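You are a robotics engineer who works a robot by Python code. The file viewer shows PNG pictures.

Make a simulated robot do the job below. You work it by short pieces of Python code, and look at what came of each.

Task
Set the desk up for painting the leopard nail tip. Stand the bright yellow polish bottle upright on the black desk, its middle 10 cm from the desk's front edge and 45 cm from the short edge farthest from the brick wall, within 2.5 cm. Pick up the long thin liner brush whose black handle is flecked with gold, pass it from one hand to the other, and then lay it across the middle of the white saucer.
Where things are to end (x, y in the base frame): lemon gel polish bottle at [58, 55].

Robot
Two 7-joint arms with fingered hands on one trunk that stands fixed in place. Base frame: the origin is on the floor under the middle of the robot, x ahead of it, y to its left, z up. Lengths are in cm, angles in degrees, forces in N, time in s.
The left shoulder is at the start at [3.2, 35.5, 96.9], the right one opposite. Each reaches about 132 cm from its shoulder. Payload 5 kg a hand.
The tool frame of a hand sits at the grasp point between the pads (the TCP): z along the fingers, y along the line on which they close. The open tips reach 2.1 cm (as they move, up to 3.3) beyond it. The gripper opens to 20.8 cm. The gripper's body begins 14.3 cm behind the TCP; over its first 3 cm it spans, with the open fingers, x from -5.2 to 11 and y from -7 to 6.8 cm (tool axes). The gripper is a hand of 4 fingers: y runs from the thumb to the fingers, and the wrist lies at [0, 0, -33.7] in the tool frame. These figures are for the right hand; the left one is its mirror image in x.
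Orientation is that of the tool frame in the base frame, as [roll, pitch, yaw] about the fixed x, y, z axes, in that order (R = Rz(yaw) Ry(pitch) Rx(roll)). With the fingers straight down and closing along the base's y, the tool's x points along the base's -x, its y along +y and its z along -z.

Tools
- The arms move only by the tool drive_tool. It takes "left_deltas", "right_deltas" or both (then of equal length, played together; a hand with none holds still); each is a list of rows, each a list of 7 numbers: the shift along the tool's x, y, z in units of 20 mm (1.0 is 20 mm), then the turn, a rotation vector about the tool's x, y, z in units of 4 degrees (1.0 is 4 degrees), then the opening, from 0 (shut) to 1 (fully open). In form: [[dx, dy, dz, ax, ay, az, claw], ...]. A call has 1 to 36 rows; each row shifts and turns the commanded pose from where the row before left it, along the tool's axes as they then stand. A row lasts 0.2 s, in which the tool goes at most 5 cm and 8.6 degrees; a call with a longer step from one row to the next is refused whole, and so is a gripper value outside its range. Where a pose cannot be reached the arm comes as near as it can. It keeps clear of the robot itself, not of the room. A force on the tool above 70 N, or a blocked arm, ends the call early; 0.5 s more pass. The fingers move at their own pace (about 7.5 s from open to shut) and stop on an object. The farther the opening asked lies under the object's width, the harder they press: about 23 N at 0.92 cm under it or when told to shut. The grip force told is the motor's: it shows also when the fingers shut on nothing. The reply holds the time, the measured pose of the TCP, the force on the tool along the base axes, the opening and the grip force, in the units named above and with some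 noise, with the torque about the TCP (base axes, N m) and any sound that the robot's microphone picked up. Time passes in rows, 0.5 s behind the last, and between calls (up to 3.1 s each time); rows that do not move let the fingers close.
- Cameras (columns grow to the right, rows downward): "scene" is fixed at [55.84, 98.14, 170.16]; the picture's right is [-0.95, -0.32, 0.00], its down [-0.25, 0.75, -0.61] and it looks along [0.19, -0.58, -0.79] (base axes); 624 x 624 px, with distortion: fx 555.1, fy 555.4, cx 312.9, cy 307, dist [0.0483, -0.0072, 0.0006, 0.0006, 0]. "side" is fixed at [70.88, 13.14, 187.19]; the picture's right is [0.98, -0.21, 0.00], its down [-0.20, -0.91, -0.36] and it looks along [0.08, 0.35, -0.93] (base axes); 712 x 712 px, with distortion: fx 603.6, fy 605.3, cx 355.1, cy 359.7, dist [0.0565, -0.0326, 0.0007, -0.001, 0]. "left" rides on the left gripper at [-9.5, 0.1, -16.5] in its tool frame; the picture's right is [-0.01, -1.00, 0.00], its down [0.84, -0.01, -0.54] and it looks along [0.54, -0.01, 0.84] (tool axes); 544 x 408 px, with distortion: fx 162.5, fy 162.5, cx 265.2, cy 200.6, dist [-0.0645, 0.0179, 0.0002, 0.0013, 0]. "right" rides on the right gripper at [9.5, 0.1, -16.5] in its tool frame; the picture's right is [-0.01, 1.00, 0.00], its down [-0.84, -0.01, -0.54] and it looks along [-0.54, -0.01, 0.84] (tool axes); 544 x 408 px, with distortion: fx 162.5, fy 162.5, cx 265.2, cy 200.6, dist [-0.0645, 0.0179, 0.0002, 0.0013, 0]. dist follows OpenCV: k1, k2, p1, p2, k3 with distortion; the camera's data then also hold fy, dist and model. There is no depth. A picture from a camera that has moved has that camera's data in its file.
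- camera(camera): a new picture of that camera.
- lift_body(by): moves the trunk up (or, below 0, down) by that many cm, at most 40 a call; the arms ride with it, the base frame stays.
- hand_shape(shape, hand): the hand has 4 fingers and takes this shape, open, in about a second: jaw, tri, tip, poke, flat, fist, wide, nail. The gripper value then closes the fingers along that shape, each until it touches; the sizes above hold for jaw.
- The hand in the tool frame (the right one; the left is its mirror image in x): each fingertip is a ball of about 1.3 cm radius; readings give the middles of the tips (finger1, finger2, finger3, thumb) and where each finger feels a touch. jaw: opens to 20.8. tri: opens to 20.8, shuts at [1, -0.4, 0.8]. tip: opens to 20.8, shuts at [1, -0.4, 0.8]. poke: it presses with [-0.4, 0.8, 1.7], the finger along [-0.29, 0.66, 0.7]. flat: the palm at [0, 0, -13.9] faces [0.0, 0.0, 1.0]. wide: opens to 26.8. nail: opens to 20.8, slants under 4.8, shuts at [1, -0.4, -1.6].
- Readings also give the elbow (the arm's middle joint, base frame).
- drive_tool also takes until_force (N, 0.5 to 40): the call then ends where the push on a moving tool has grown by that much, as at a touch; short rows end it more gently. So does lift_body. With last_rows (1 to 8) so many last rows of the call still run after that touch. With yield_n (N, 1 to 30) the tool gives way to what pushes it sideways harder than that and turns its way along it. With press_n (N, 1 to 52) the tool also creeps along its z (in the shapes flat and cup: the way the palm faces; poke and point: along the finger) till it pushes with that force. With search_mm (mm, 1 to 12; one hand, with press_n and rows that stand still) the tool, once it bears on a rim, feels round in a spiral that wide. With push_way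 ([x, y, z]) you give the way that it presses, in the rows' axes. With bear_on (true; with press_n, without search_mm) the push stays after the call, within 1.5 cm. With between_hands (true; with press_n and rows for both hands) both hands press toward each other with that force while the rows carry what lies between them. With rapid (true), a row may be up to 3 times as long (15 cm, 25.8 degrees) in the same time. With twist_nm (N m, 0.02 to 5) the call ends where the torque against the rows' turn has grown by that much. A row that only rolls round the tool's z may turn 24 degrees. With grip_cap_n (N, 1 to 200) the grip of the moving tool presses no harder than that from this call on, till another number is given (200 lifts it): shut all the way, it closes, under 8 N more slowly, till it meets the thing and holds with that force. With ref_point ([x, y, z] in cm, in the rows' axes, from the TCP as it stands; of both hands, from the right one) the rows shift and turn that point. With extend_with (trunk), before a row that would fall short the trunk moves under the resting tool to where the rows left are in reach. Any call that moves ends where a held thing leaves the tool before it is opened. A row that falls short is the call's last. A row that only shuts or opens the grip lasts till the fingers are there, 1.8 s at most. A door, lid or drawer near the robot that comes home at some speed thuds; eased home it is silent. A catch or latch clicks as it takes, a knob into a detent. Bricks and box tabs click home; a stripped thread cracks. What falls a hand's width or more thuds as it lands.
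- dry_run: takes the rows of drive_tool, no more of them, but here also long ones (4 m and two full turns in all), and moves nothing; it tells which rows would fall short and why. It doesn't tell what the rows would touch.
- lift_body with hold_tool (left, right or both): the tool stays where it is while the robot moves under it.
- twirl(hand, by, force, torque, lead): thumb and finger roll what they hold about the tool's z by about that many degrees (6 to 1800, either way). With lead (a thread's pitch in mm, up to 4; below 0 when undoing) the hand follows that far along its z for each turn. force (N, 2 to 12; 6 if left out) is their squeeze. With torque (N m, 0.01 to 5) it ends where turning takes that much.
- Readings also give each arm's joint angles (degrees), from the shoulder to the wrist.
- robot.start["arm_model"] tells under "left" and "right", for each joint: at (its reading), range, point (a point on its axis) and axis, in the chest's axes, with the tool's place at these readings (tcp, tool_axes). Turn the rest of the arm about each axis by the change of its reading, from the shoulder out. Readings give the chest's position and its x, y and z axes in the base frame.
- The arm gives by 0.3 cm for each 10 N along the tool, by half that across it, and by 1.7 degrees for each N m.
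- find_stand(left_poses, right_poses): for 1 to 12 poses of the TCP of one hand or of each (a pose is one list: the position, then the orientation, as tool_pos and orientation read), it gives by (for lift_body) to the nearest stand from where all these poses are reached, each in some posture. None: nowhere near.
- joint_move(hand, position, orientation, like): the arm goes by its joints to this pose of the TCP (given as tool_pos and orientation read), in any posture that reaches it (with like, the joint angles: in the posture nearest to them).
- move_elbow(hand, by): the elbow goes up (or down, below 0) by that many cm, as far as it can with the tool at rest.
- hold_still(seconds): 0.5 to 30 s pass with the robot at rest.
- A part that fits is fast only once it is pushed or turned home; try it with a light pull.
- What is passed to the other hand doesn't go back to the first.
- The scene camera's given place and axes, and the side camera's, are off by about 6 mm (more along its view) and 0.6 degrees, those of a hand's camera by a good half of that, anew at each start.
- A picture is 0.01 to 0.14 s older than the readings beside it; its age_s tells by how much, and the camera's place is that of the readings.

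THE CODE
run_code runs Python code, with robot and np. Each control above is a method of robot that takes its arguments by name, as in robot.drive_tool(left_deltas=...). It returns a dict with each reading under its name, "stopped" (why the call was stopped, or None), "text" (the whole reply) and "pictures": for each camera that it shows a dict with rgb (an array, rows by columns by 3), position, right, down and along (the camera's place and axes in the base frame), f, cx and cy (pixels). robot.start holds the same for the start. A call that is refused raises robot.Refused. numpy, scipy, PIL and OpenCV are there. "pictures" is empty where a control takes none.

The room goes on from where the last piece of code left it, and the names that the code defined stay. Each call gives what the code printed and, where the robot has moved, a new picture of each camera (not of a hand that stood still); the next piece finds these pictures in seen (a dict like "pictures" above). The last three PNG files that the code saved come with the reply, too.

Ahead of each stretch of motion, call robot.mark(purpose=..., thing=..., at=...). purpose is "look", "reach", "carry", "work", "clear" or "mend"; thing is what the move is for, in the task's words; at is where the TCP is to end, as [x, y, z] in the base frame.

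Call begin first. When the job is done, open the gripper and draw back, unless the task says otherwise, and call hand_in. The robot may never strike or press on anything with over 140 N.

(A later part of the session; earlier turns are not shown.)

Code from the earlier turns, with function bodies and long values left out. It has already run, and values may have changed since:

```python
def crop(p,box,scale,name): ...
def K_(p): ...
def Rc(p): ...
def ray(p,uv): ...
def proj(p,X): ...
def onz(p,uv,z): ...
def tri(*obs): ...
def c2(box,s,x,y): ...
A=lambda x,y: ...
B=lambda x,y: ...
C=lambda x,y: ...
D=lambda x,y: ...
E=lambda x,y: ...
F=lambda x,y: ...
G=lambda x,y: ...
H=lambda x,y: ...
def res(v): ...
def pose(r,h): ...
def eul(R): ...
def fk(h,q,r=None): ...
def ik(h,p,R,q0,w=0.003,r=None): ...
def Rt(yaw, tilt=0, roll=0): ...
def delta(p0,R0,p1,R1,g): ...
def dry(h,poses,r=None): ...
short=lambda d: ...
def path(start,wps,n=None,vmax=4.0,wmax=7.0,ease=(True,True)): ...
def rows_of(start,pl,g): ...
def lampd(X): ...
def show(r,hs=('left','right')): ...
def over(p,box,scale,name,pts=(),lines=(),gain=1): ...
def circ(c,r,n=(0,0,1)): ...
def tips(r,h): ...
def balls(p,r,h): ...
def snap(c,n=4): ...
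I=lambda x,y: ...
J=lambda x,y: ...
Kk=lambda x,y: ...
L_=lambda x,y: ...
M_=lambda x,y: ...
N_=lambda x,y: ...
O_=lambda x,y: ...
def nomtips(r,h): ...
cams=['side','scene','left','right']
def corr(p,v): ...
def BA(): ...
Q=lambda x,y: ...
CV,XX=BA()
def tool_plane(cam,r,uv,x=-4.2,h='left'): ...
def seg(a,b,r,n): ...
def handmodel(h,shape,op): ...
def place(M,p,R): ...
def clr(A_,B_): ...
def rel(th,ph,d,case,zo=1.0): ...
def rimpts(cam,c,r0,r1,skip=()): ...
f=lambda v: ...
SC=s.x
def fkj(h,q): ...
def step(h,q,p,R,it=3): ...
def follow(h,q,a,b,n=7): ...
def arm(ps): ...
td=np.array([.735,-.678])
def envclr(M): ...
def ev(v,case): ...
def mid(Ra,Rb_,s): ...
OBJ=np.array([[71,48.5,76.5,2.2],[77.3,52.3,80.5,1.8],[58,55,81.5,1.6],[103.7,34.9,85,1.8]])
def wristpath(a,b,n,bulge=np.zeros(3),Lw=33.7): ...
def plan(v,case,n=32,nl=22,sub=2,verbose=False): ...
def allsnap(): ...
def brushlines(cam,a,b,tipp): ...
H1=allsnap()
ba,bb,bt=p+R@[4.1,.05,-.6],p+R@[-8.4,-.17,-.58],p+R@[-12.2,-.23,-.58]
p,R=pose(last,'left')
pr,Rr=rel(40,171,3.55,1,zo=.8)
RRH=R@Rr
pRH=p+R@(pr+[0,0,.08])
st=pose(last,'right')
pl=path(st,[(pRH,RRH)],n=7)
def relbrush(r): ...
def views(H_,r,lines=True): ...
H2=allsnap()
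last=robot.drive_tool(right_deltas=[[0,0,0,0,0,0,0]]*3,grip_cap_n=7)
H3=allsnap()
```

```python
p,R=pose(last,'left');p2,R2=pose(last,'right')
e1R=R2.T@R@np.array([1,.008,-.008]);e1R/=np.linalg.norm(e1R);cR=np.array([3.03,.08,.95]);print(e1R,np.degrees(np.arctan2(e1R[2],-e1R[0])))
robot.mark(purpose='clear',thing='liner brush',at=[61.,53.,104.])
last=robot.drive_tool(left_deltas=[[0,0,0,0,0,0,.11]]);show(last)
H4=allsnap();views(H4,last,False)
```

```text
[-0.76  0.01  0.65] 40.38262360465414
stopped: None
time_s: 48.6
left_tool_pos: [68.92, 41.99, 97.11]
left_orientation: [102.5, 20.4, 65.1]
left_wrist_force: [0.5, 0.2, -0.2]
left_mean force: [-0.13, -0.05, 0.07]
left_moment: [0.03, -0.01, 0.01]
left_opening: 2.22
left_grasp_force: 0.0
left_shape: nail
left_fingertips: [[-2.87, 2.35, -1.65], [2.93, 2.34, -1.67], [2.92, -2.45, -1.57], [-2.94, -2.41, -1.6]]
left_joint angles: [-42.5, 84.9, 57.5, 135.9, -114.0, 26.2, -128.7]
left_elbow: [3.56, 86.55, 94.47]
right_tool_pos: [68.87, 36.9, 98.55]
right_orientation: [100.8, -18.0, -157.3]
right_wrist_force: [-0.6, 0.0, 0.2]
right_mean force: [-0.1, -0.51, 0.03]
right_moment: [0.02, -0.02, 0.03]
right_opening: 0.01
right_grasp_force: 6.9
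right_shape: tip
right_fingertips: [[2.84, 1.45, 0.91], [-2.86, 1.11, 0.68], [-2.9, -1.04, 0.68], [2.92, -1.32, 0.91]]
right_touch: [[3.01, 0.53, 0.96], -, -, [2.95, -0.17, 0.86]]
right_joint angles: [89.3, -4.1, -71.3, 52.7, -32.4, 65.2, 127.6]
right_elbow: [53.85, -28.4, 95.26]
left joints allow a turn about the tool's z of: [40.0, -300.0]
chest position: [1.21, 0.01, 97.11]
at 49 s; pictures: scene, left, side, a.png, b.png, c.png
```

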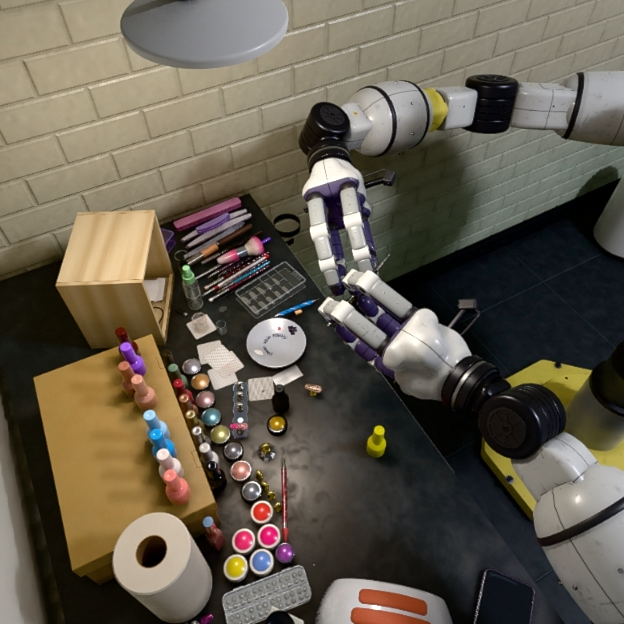

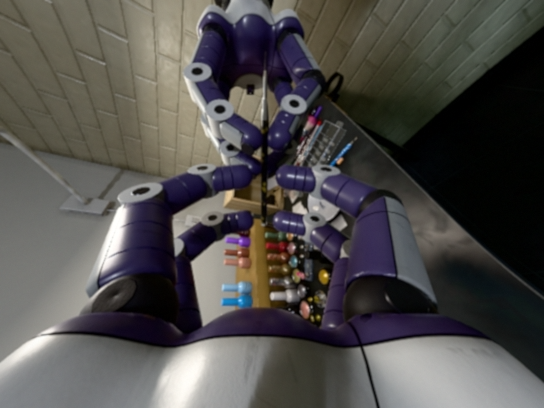

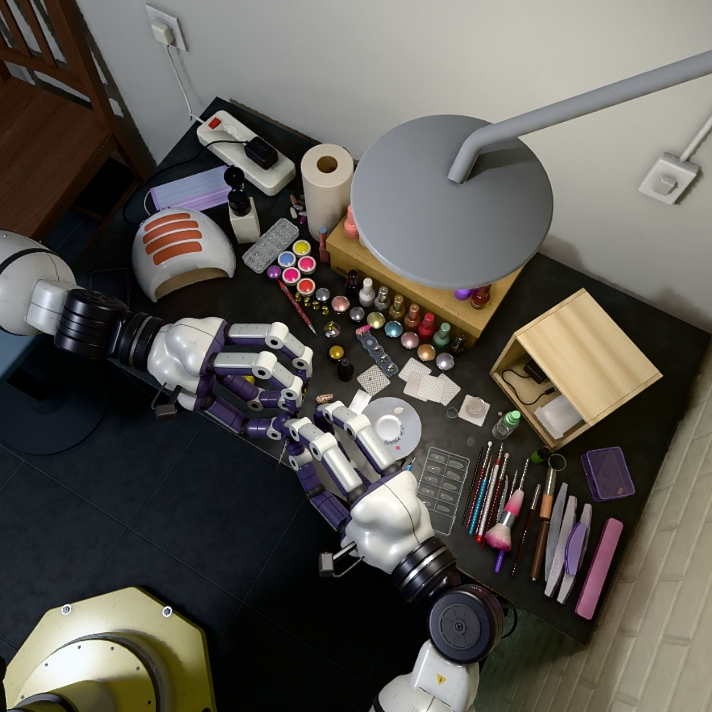

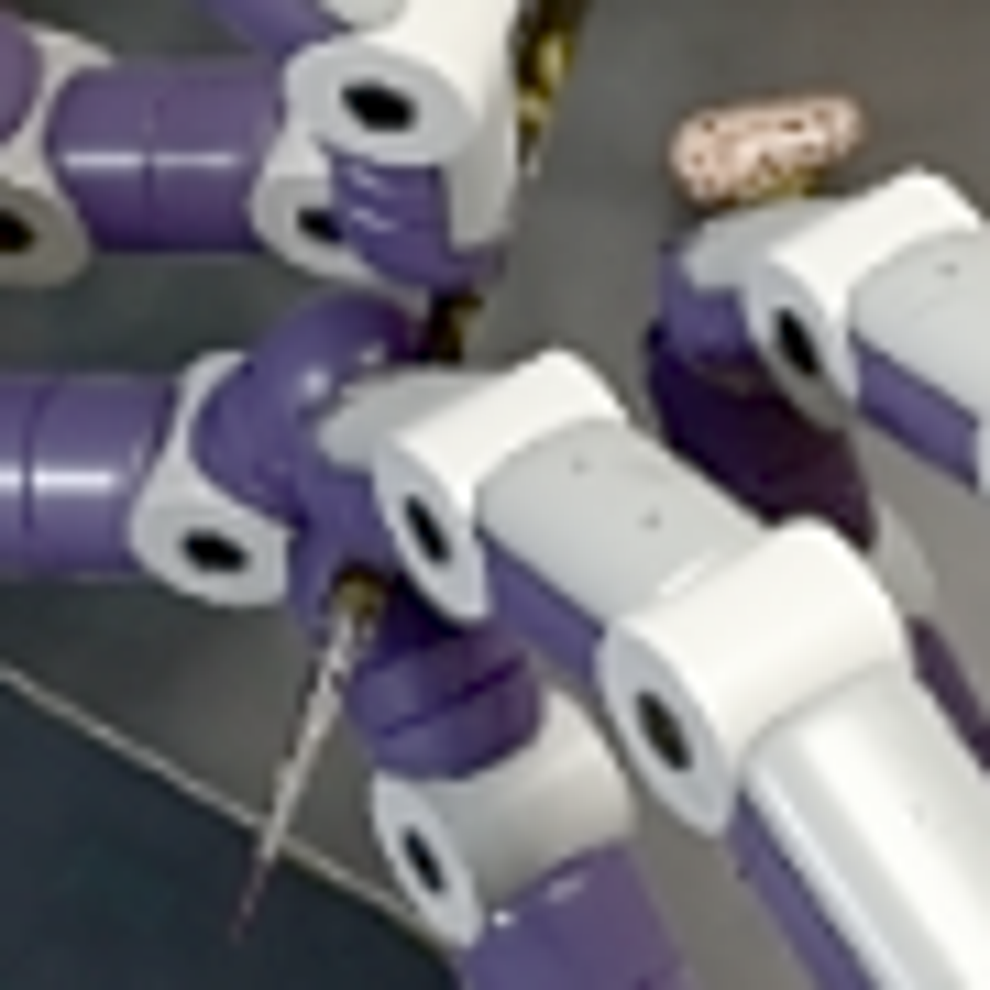

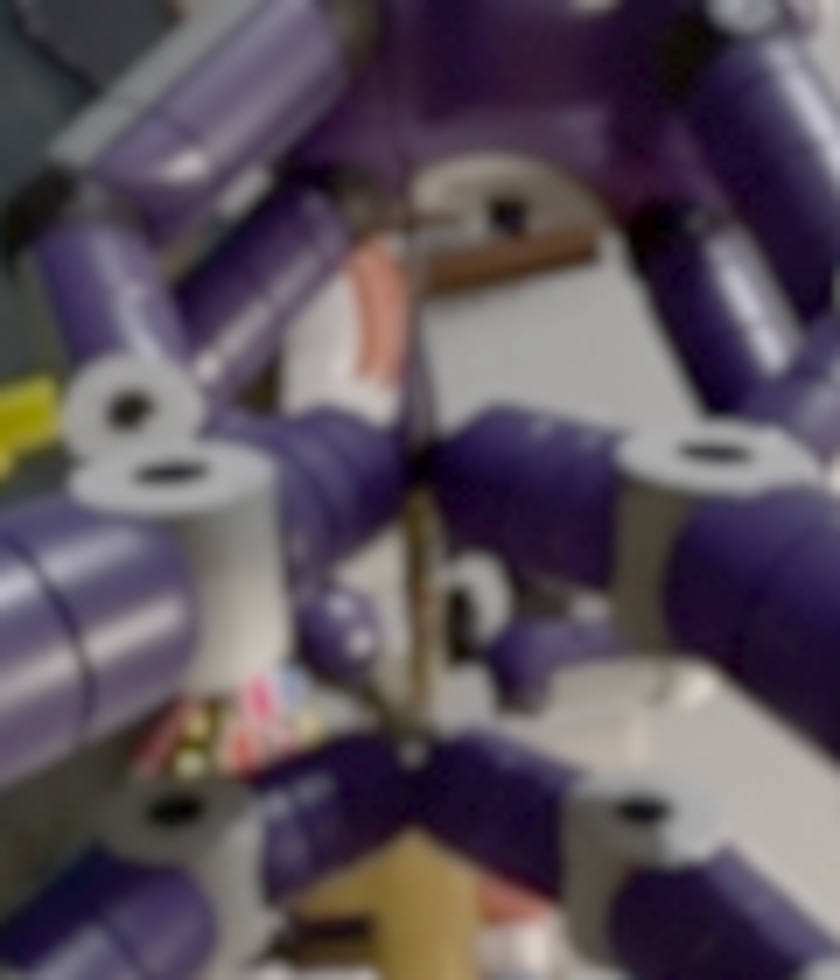

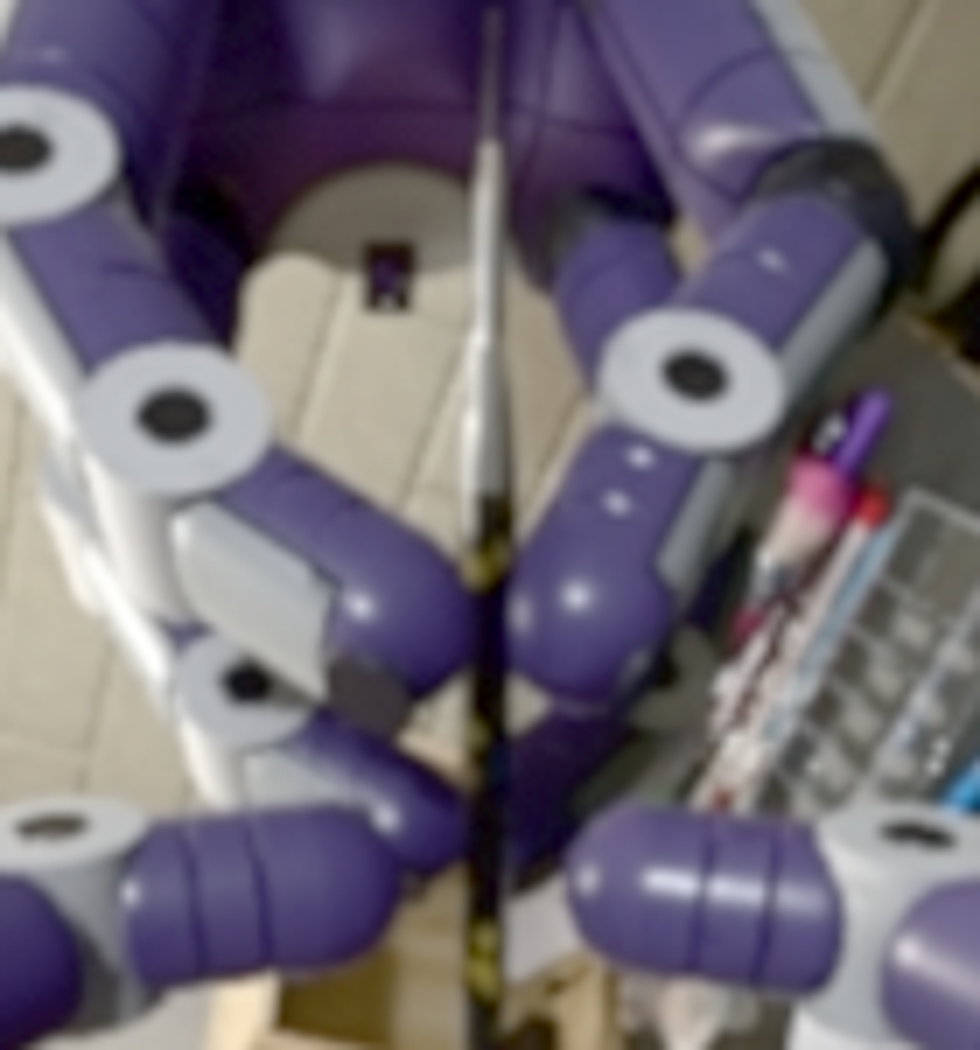

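```python
sL=pose(last,'left');sR=pose(last,'right');HD=48
Rlay=Rt(HD,40.4);uh=np.array([np.cos(np.radians(HD)),np.sin(np.radians(HD)),0])
pin=np.array([SC[0],SC[1],76.8])-2.35*uh;play=pin-Rlay@cR;print(play)
plL=path(sL,[(sL[0]-3.5*sL[1][:,2],sL[1]),((61,55,104),sL[1])],n=13)
plR=[sR]*5+path(sR,[(play+[-2,0,8],mid(sR[1],Rlay,.9)),(play+[0,0,2.2],Rlay)],n=23)
plL+= [plL[-1]]*(len(plR)-len(plL))
q1=np.array(last['left_joint angles']);q2=np.array(last['right_joint angles']);BRr=np.array(seg(cR+10.6*e1R,cR-6.9*e1R,.4,15));MR0=handmodel('right','jaw',.2)
for i,(a,b) in enumerate(zip(plL,plR)):
    q1,_,ps1=step('left',q1,*a);q2,_,ps2=step('right',q2,*b)
    A_=np.r_[place(handmodel('left','nail',3),*a),arm(ps1)];B_=np.r_[place(MR0,*b),arm(ps2),place(BRr,*b)]
    if i%3==0: print(i,np.array([clr(A_,B_),clr(B_,OBJ),(B_[:,2]-B_[:,3]).min(),(80-B_[:,:2]@td-B_[:,3]).min()]),q1.round(),q2.round())
rl=rows_of(sL,plL,.2);rr=rows_of(sR,plR,0);d=robot.dry_run(left_deltas=rl,right_deltas=rr);print(short(d))
if 'every row' in d['text']:
    robot.mark(purpose='carry',thing='liner brush',at=[float(x) for x in play])
    last=robot.drive_tool(left_deltas=rl,right_deltas=rr);show(last)
def views2(H_,r,lines=True):
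    p,R=pose(r,'right');ba,bb,bt=[p+R@(cR+s*e1R) for s in(10.55,-1.95,-5.75)]
    for nm,box,sc_,fn in [('side',(335,375,445,485),9,'a.png'),('scene',(225,290,335,400),9,'b.png'),('right',(175,70,355,260),5,'c.png')]:
        cc=corr(H_[nm],CV[nm]);over(cc,box,sc_,fn,lines=(brushlines(cc,ba,bb,bt)+[circ(SC[:3],SC[3])]) if lines else (),gain=1.3)
H5=allsnap();views2(H5,last)
```

```text
[82.63 39.03 79.49]
0 [ 1.36 15.98 86.1  12.26] [ -42.   84.   58.  136. -113.   27. -130.] [ 89.  -4. -71.  53. -32.  65. 128.]
3 [ 4.12 15.98 86.1  12.26] [ -42.   79.   62.  138. -103.   30. -140.] [ 89.  -4. -71.  53. -32.  65. 128.]
6 [ 8.62 15.63 87.45 12.57] [ -41.   73.   67.  137.  -90.   36. -152.] [ 91.  -5. -72.  52. -34.  66. 127.]
9 [13.32 14.2  91.91 13.92] [ -39.   70.   70.  133.  -80.   42. -161.] [ 96.  -6. -75.  49. -39.  68. 123.]
12 [16.12 12.42 93.13 15.5 ] [ -37.   70.   72.  130.  -77.   44. -164.] [101.  -8. -78.  48. -45.  68. 119.]
15 [16.74 10.62 91.42 16.85] [ -37.   70.   72.  130.  -77.   44. -164.] [105.  -9. -83.  48. -51.  66. 115.]
18 [17.29  9.16 89.2  17.9 ] [ -37.   70.   72.  130.  -77.   44. -164.] [108. -10. -88.  51. -59.  62. 114.]
21 [18.92  8.67 86.22 18.94] [ -37.   70.   72.  130.  -77.   44. -164.] [111. -11. -94.  55. -67.  56. 114.]
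24 [19.72  9.56 81.66 20.39] [ -37.   70.   72.  130.  -77.   44. -164.] [ 113.  -12. -102.   60.  -77.   49.  119.]
27 [20.08  7.99 77.81 21.04] [ -37.   70.   72.  130.  -77.   44. -164.] [ 113.  -13. -107.   62.  -83.   45.  122.]
every row is in reach
stopped: None
time_s: 54.7
left_tool_pos: [61.09, 54.94, 104.02]
left_orientation: [102.5, 20.4, 65.1]
left_wrist_force: [-0.2, -0.9, 1.3]
left_moment: [-0.02, 0.01, -0.02]
left_opening: 4.0
left_grasp_force: 0.1
left_shape: nail
left_fingertips: [[-2.86, 3.38, -1.67], [2.89, 3.43, -1.61], [2.92, -3.44, -1.55], [-2.98, -3.38, -1.59]]
left_joint angles: [-38.5, 69.9, 72.4, 130.5, -76.5, 43.8, -164.3]
left_elbow: [-5.47, 84.62, 85.81]
right_tool_pos: [82.7, 39.09, 81.91]
right_orientation: [-179.8, 40.7, -131.6]
right_wrist_force: [0.4, -0.1, 0.0]
right_moment: [-0.01, -0.01, 0.01]
right_opening: 0.01
right_grasp_force: 6.9
right_shape: tip
right_fingertips: [[2.84, 1.45, 0.91], [-2.86, 1.11, 0.68], [-2.9, -1.04, 0.68], [2.92, -1.32, 0.91]]
right_touch: [[3.03, 0.42, 0.87], -, -, [2.96, -0.08, 0.87]]
right_joint angles: [113.1, -13.3, -106.8, 62.5, -83.3, 44.7, 122.5]
right_elbow: [49.5, -20.21, 113.11]
left joints allow a turn about the tool's z of: [10.0, -340.0]
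right joints allow a turn about the tool's z of: [50.0, -290.0]
chest position: [1.2, 0.01, 97.13]
at 55 s; pictures: scene, right, left, side, a.png, b.png, c.png
```

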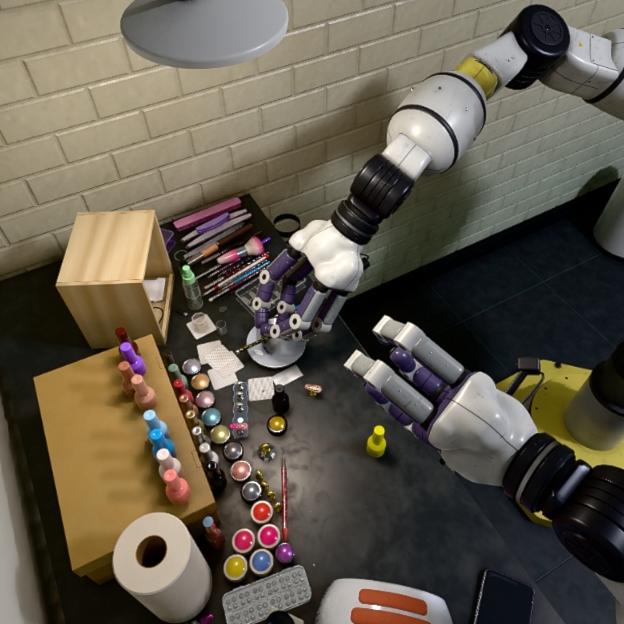

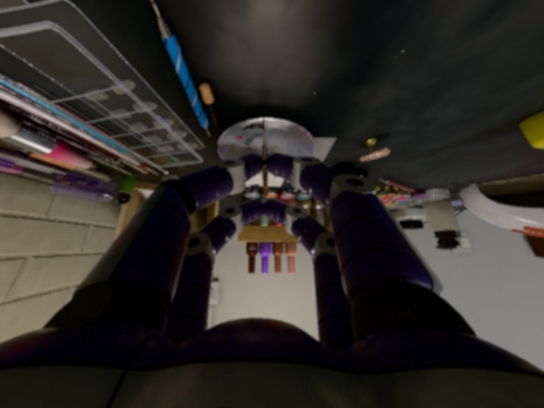

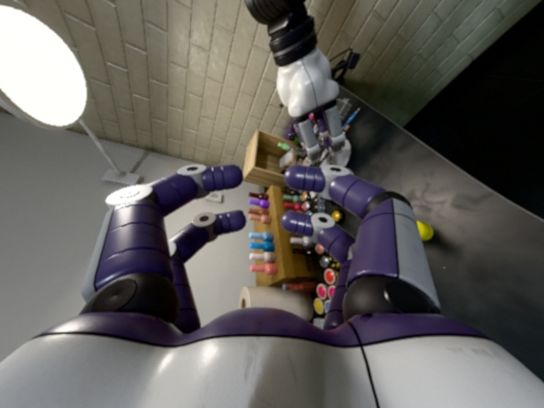

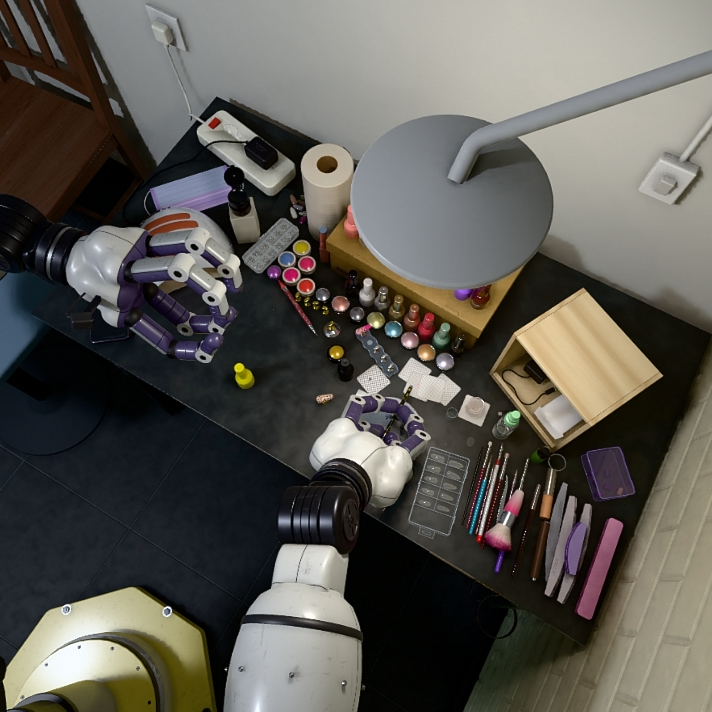

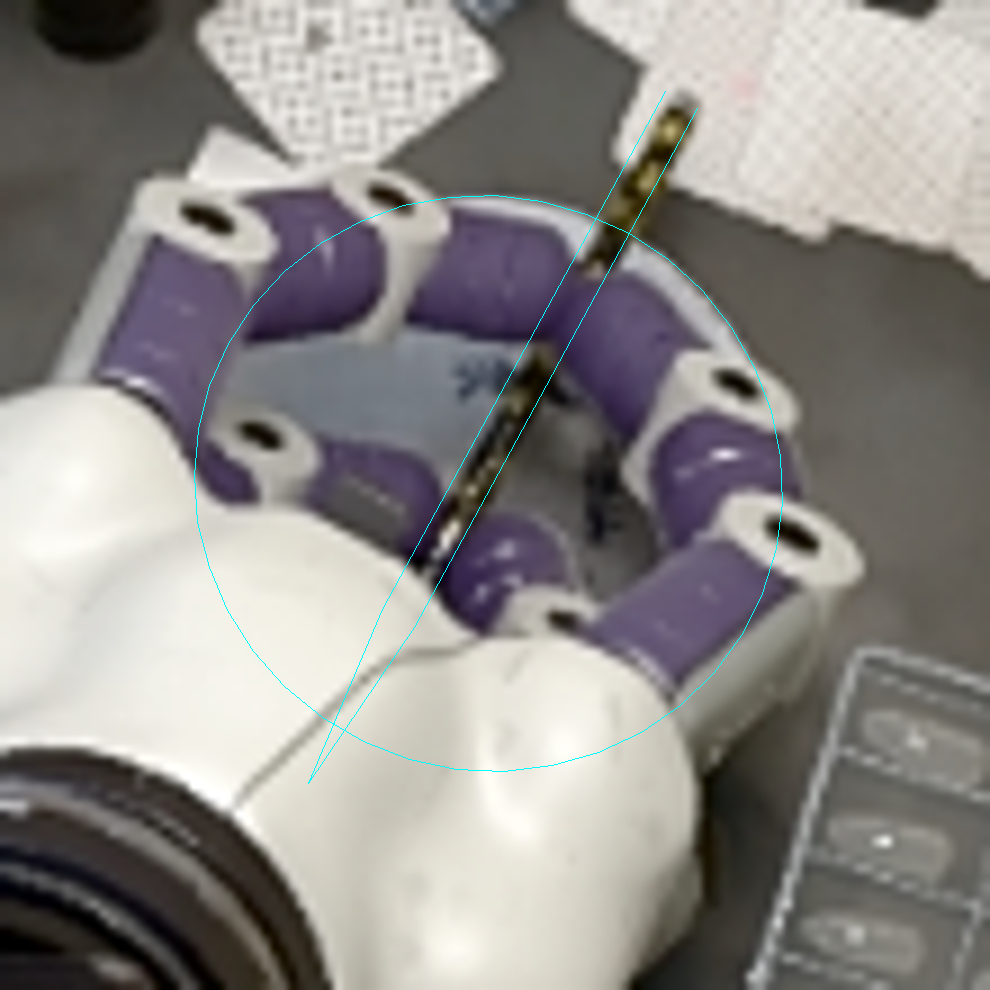

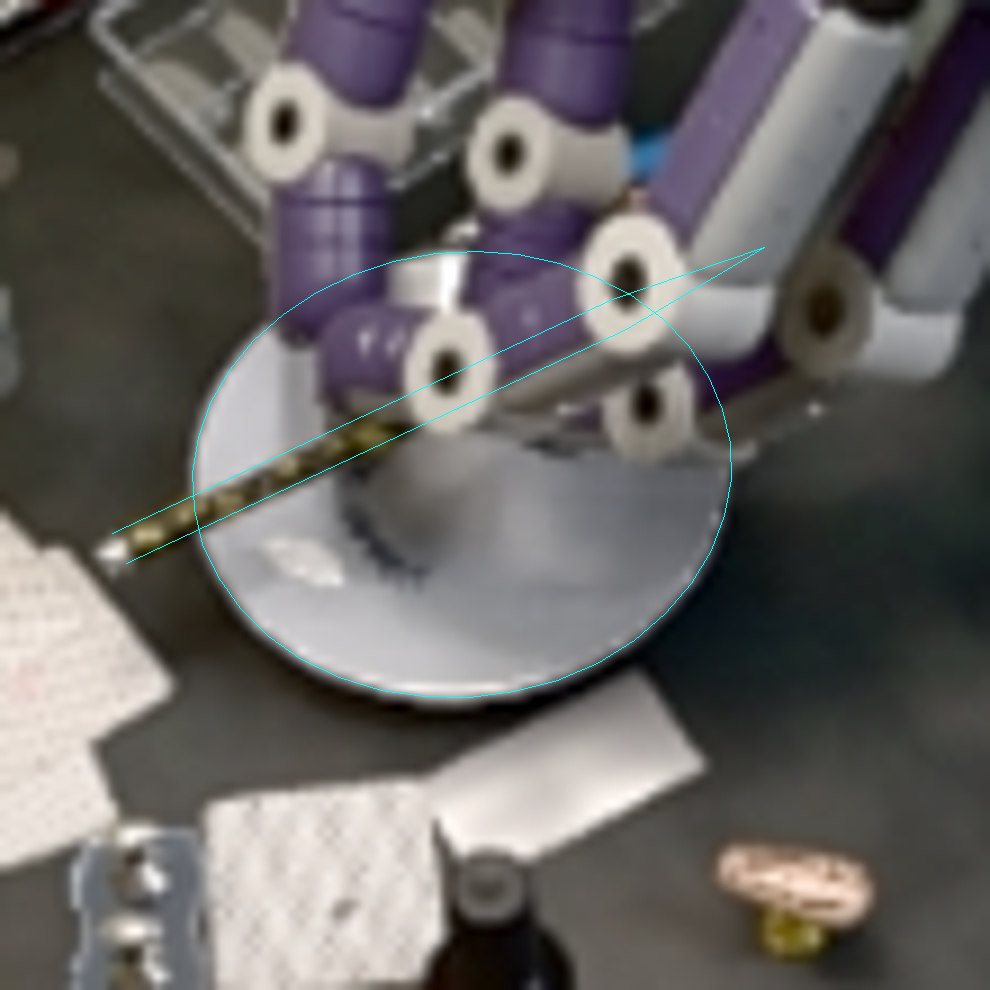

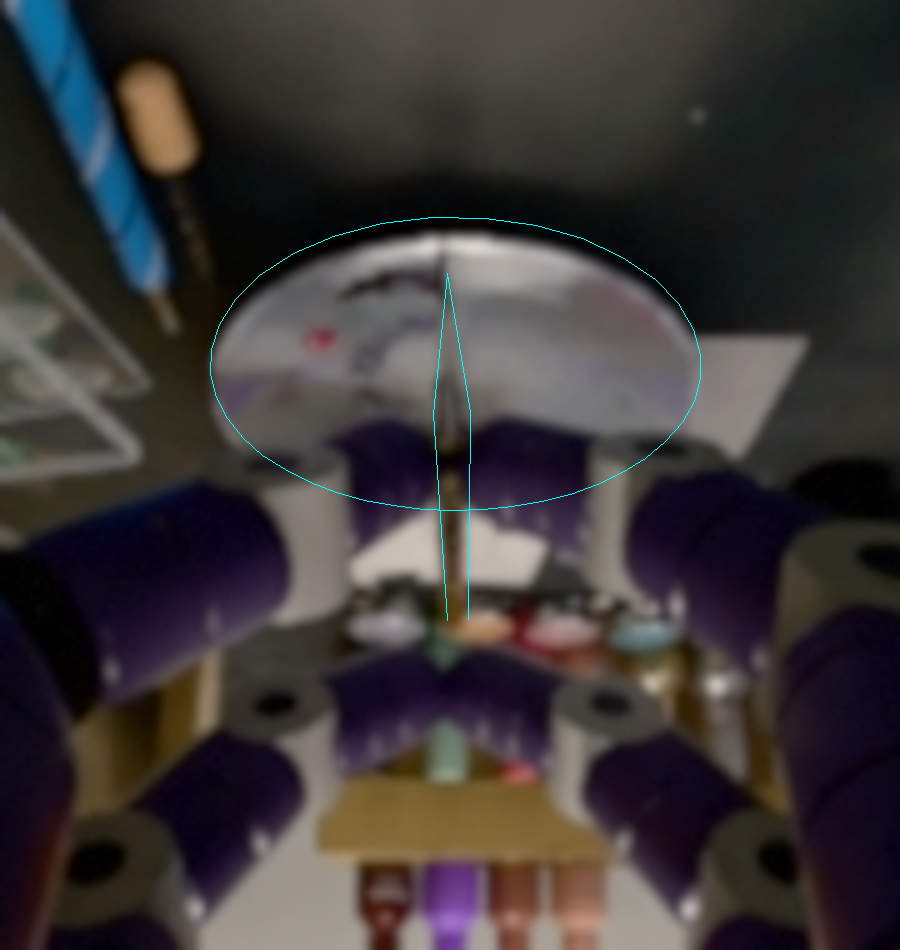

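```python
st=pose(last,'right');dz=np.cumsum([.4,.45,.4,.3,.25,.2,.15,.1,.1,.1,.1,.1,.1])
pl=[(st[0]-[0,0,z],st[1]) for z in dz]
last=robot.drive_tool(right_deltas=rows_of(st,pl,0),until_force=1.5);show(last,['right'])
p,R=pose(last,'right');print(p+R@cR,R@e1R)
H6=allsnap();views2(H6,last)
```

```text
stopped: stopped in row 10 (right hand): the force on the tool changed by as much as was asked; the commanded pose now lies on the row's line, as far along as the tool got
time_s: 57.2
right_tool_pos: [82.61, 39.15, 79.75]
right_orientation: [-179.8, 40.6, -131.6]
right_wrist_force: [0.0, -0.3, 1.7]
right_moment: [-0.02, 0.0, 0.01]
right_opening: 0.01
right_grasp_force: 7.2
right_shape: tip
right_fingertips: [[2.84, 1.45, 0.91], [-2.86, 1.11, 0.68], [-2.9, -1.04, 0.68], [2.92, -1.32, 0.91]]
right_touch: [[3.03, 0.56, 1.13], -, -, [3.06, -0.34, 1.01]]
right_joint angles: [111.9, -13.5, -107.9, 62.9, -84.5, 43.5, 123.6]
right_elbow: [49.65, -20.07, 111.9]
right joints allow a turn about the tool's z of: [40.0, -290.0]
chest position: [1.2, 0.01, 97.18]
stopped in row 10 (right hand): the force on the tool changed by as much as was asked; the commanded pose now lies on the row's line, as far along as the tool got
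[81.44 37.94 77.06] [0.66 0.75 0.  ]
at 57 s; pictures: scene, right, side, a.png, b.png, c.png
```

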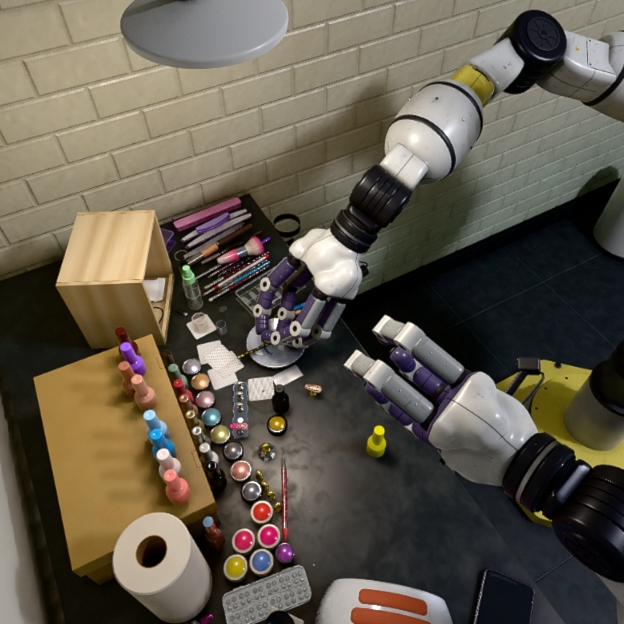

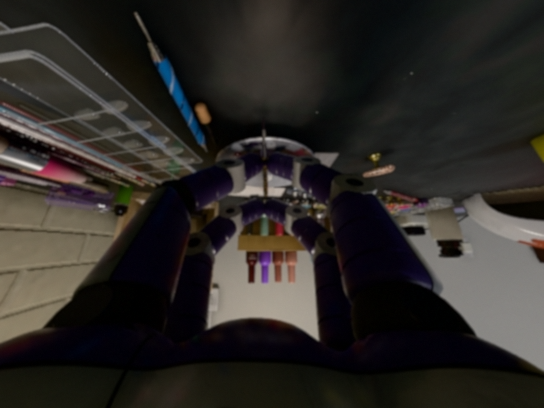

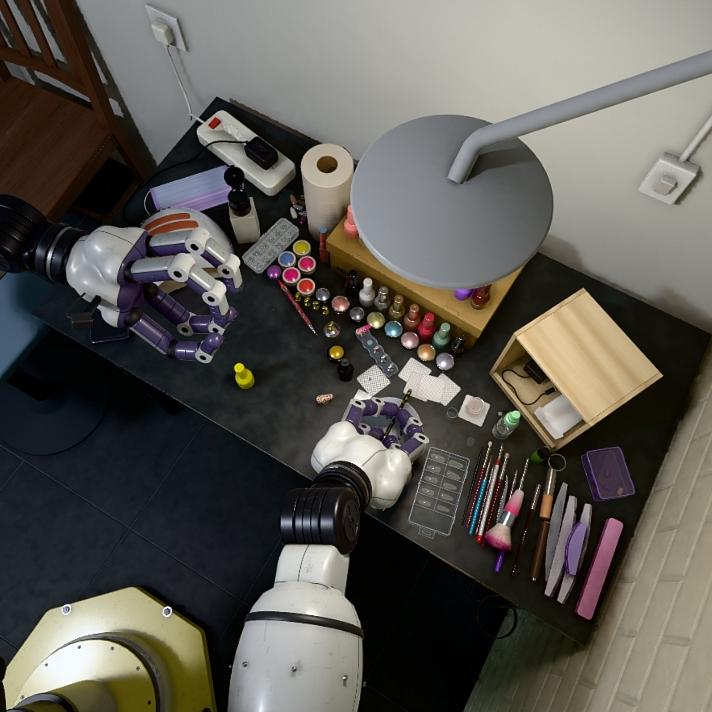

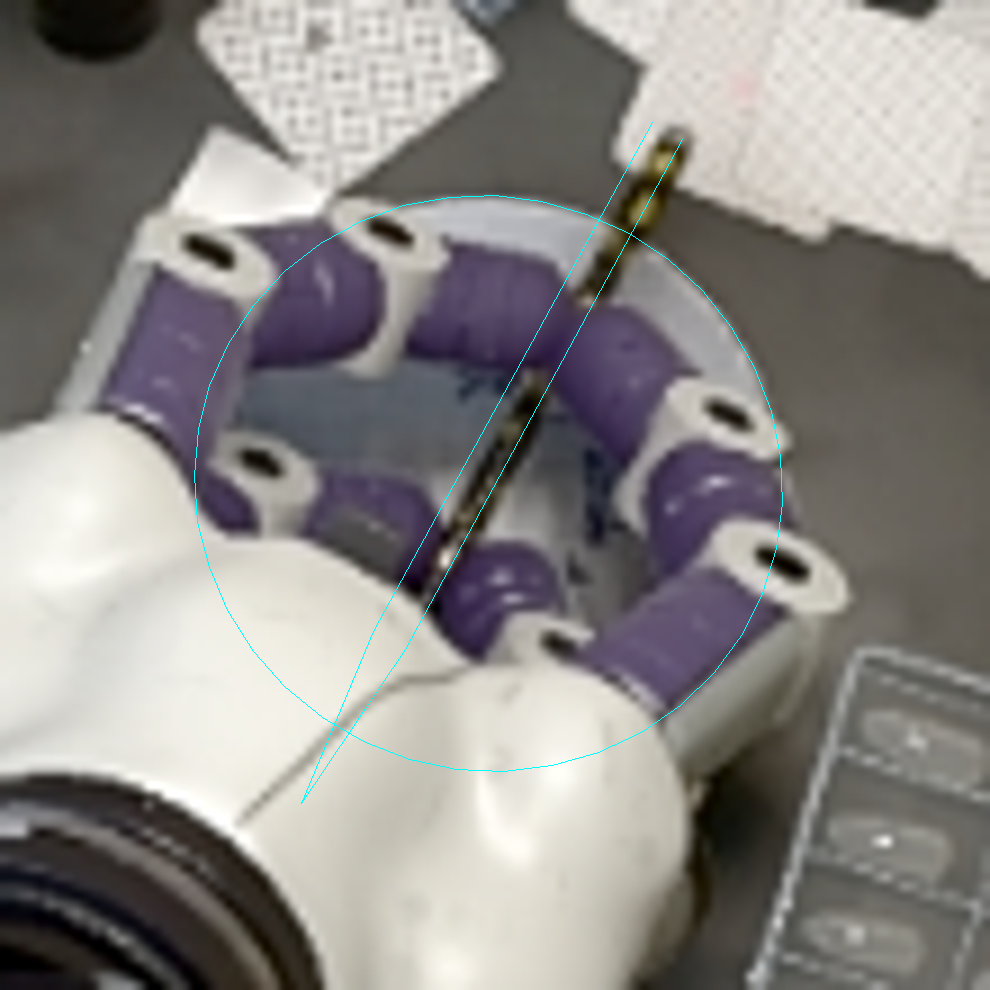

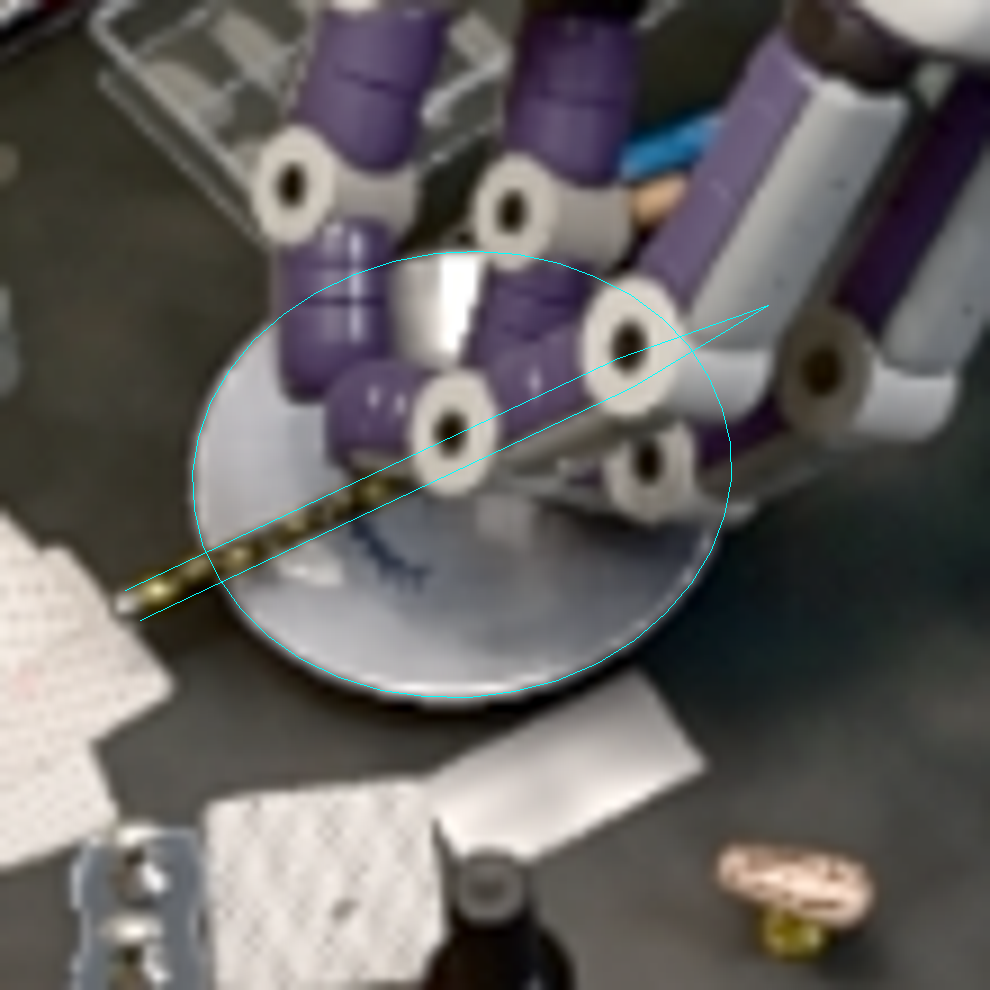

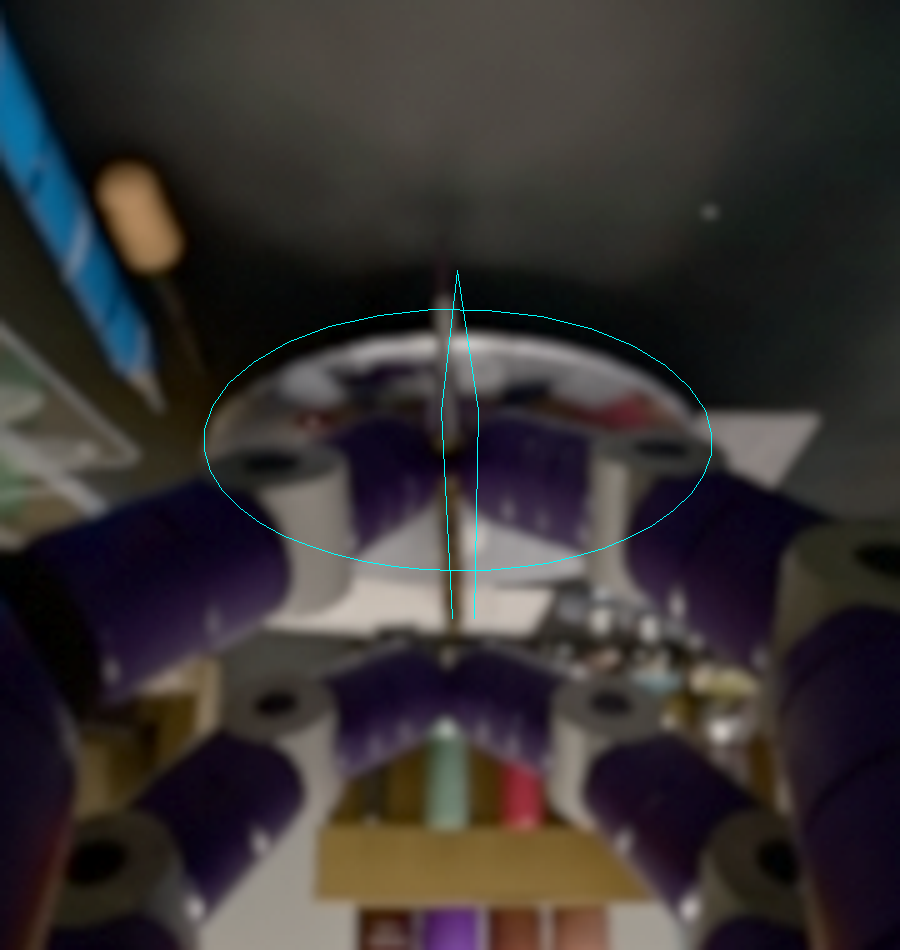

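```python
st=pose(last,'right');pend=st[0]+np.array([0,0,17])-8*uh
robot.mark(purpose='clear',thing='liner brush',at=[float(x) for x in pend])
pl=[(st[0]+[0,0,z],st[1]) for z in(.02,.06,.1)]
last=robot.drive_tool(right_deltas=rows_of(st,pl,.07));show(last,['right'])
H7=allsnap();views2(H7,last,False)
```

```text
stopped: None
time_s: 58.9
right_tool_pos: [82.66, 39.19, 79.81]
right_orientation: [-179.6, 40.6, -131.6]
right_wrist_force: [0.7, -0.2, 1.9]
right_moment: [0.0, 0.0, 0.05]
right_opening: 1.5
right_grasp_force: 0.0
right_shape: tip
right_fingertips: [[2.96, 1.98, 0.77], [-2.96, 2.0, 0.77], [-2.95, -2.02, 0.8], [2.97, -2.19, 0.93]]
right_touch: [-, -, -, [3.84, -2.44, 2.43]]
right_joint angles: [112.0, -13.6, -107.8, 62.7, -84.5, 43.7, 123.5]
right_elbow: [49.79, -20.22, 112.06]
right joints allow a turn about the tool's z of: [40.0, -290.0]
chest position: [1.19, 0.0, 97.18]
at 59 s; pictures: scene, right, side, a.png, b.png, c.png
```

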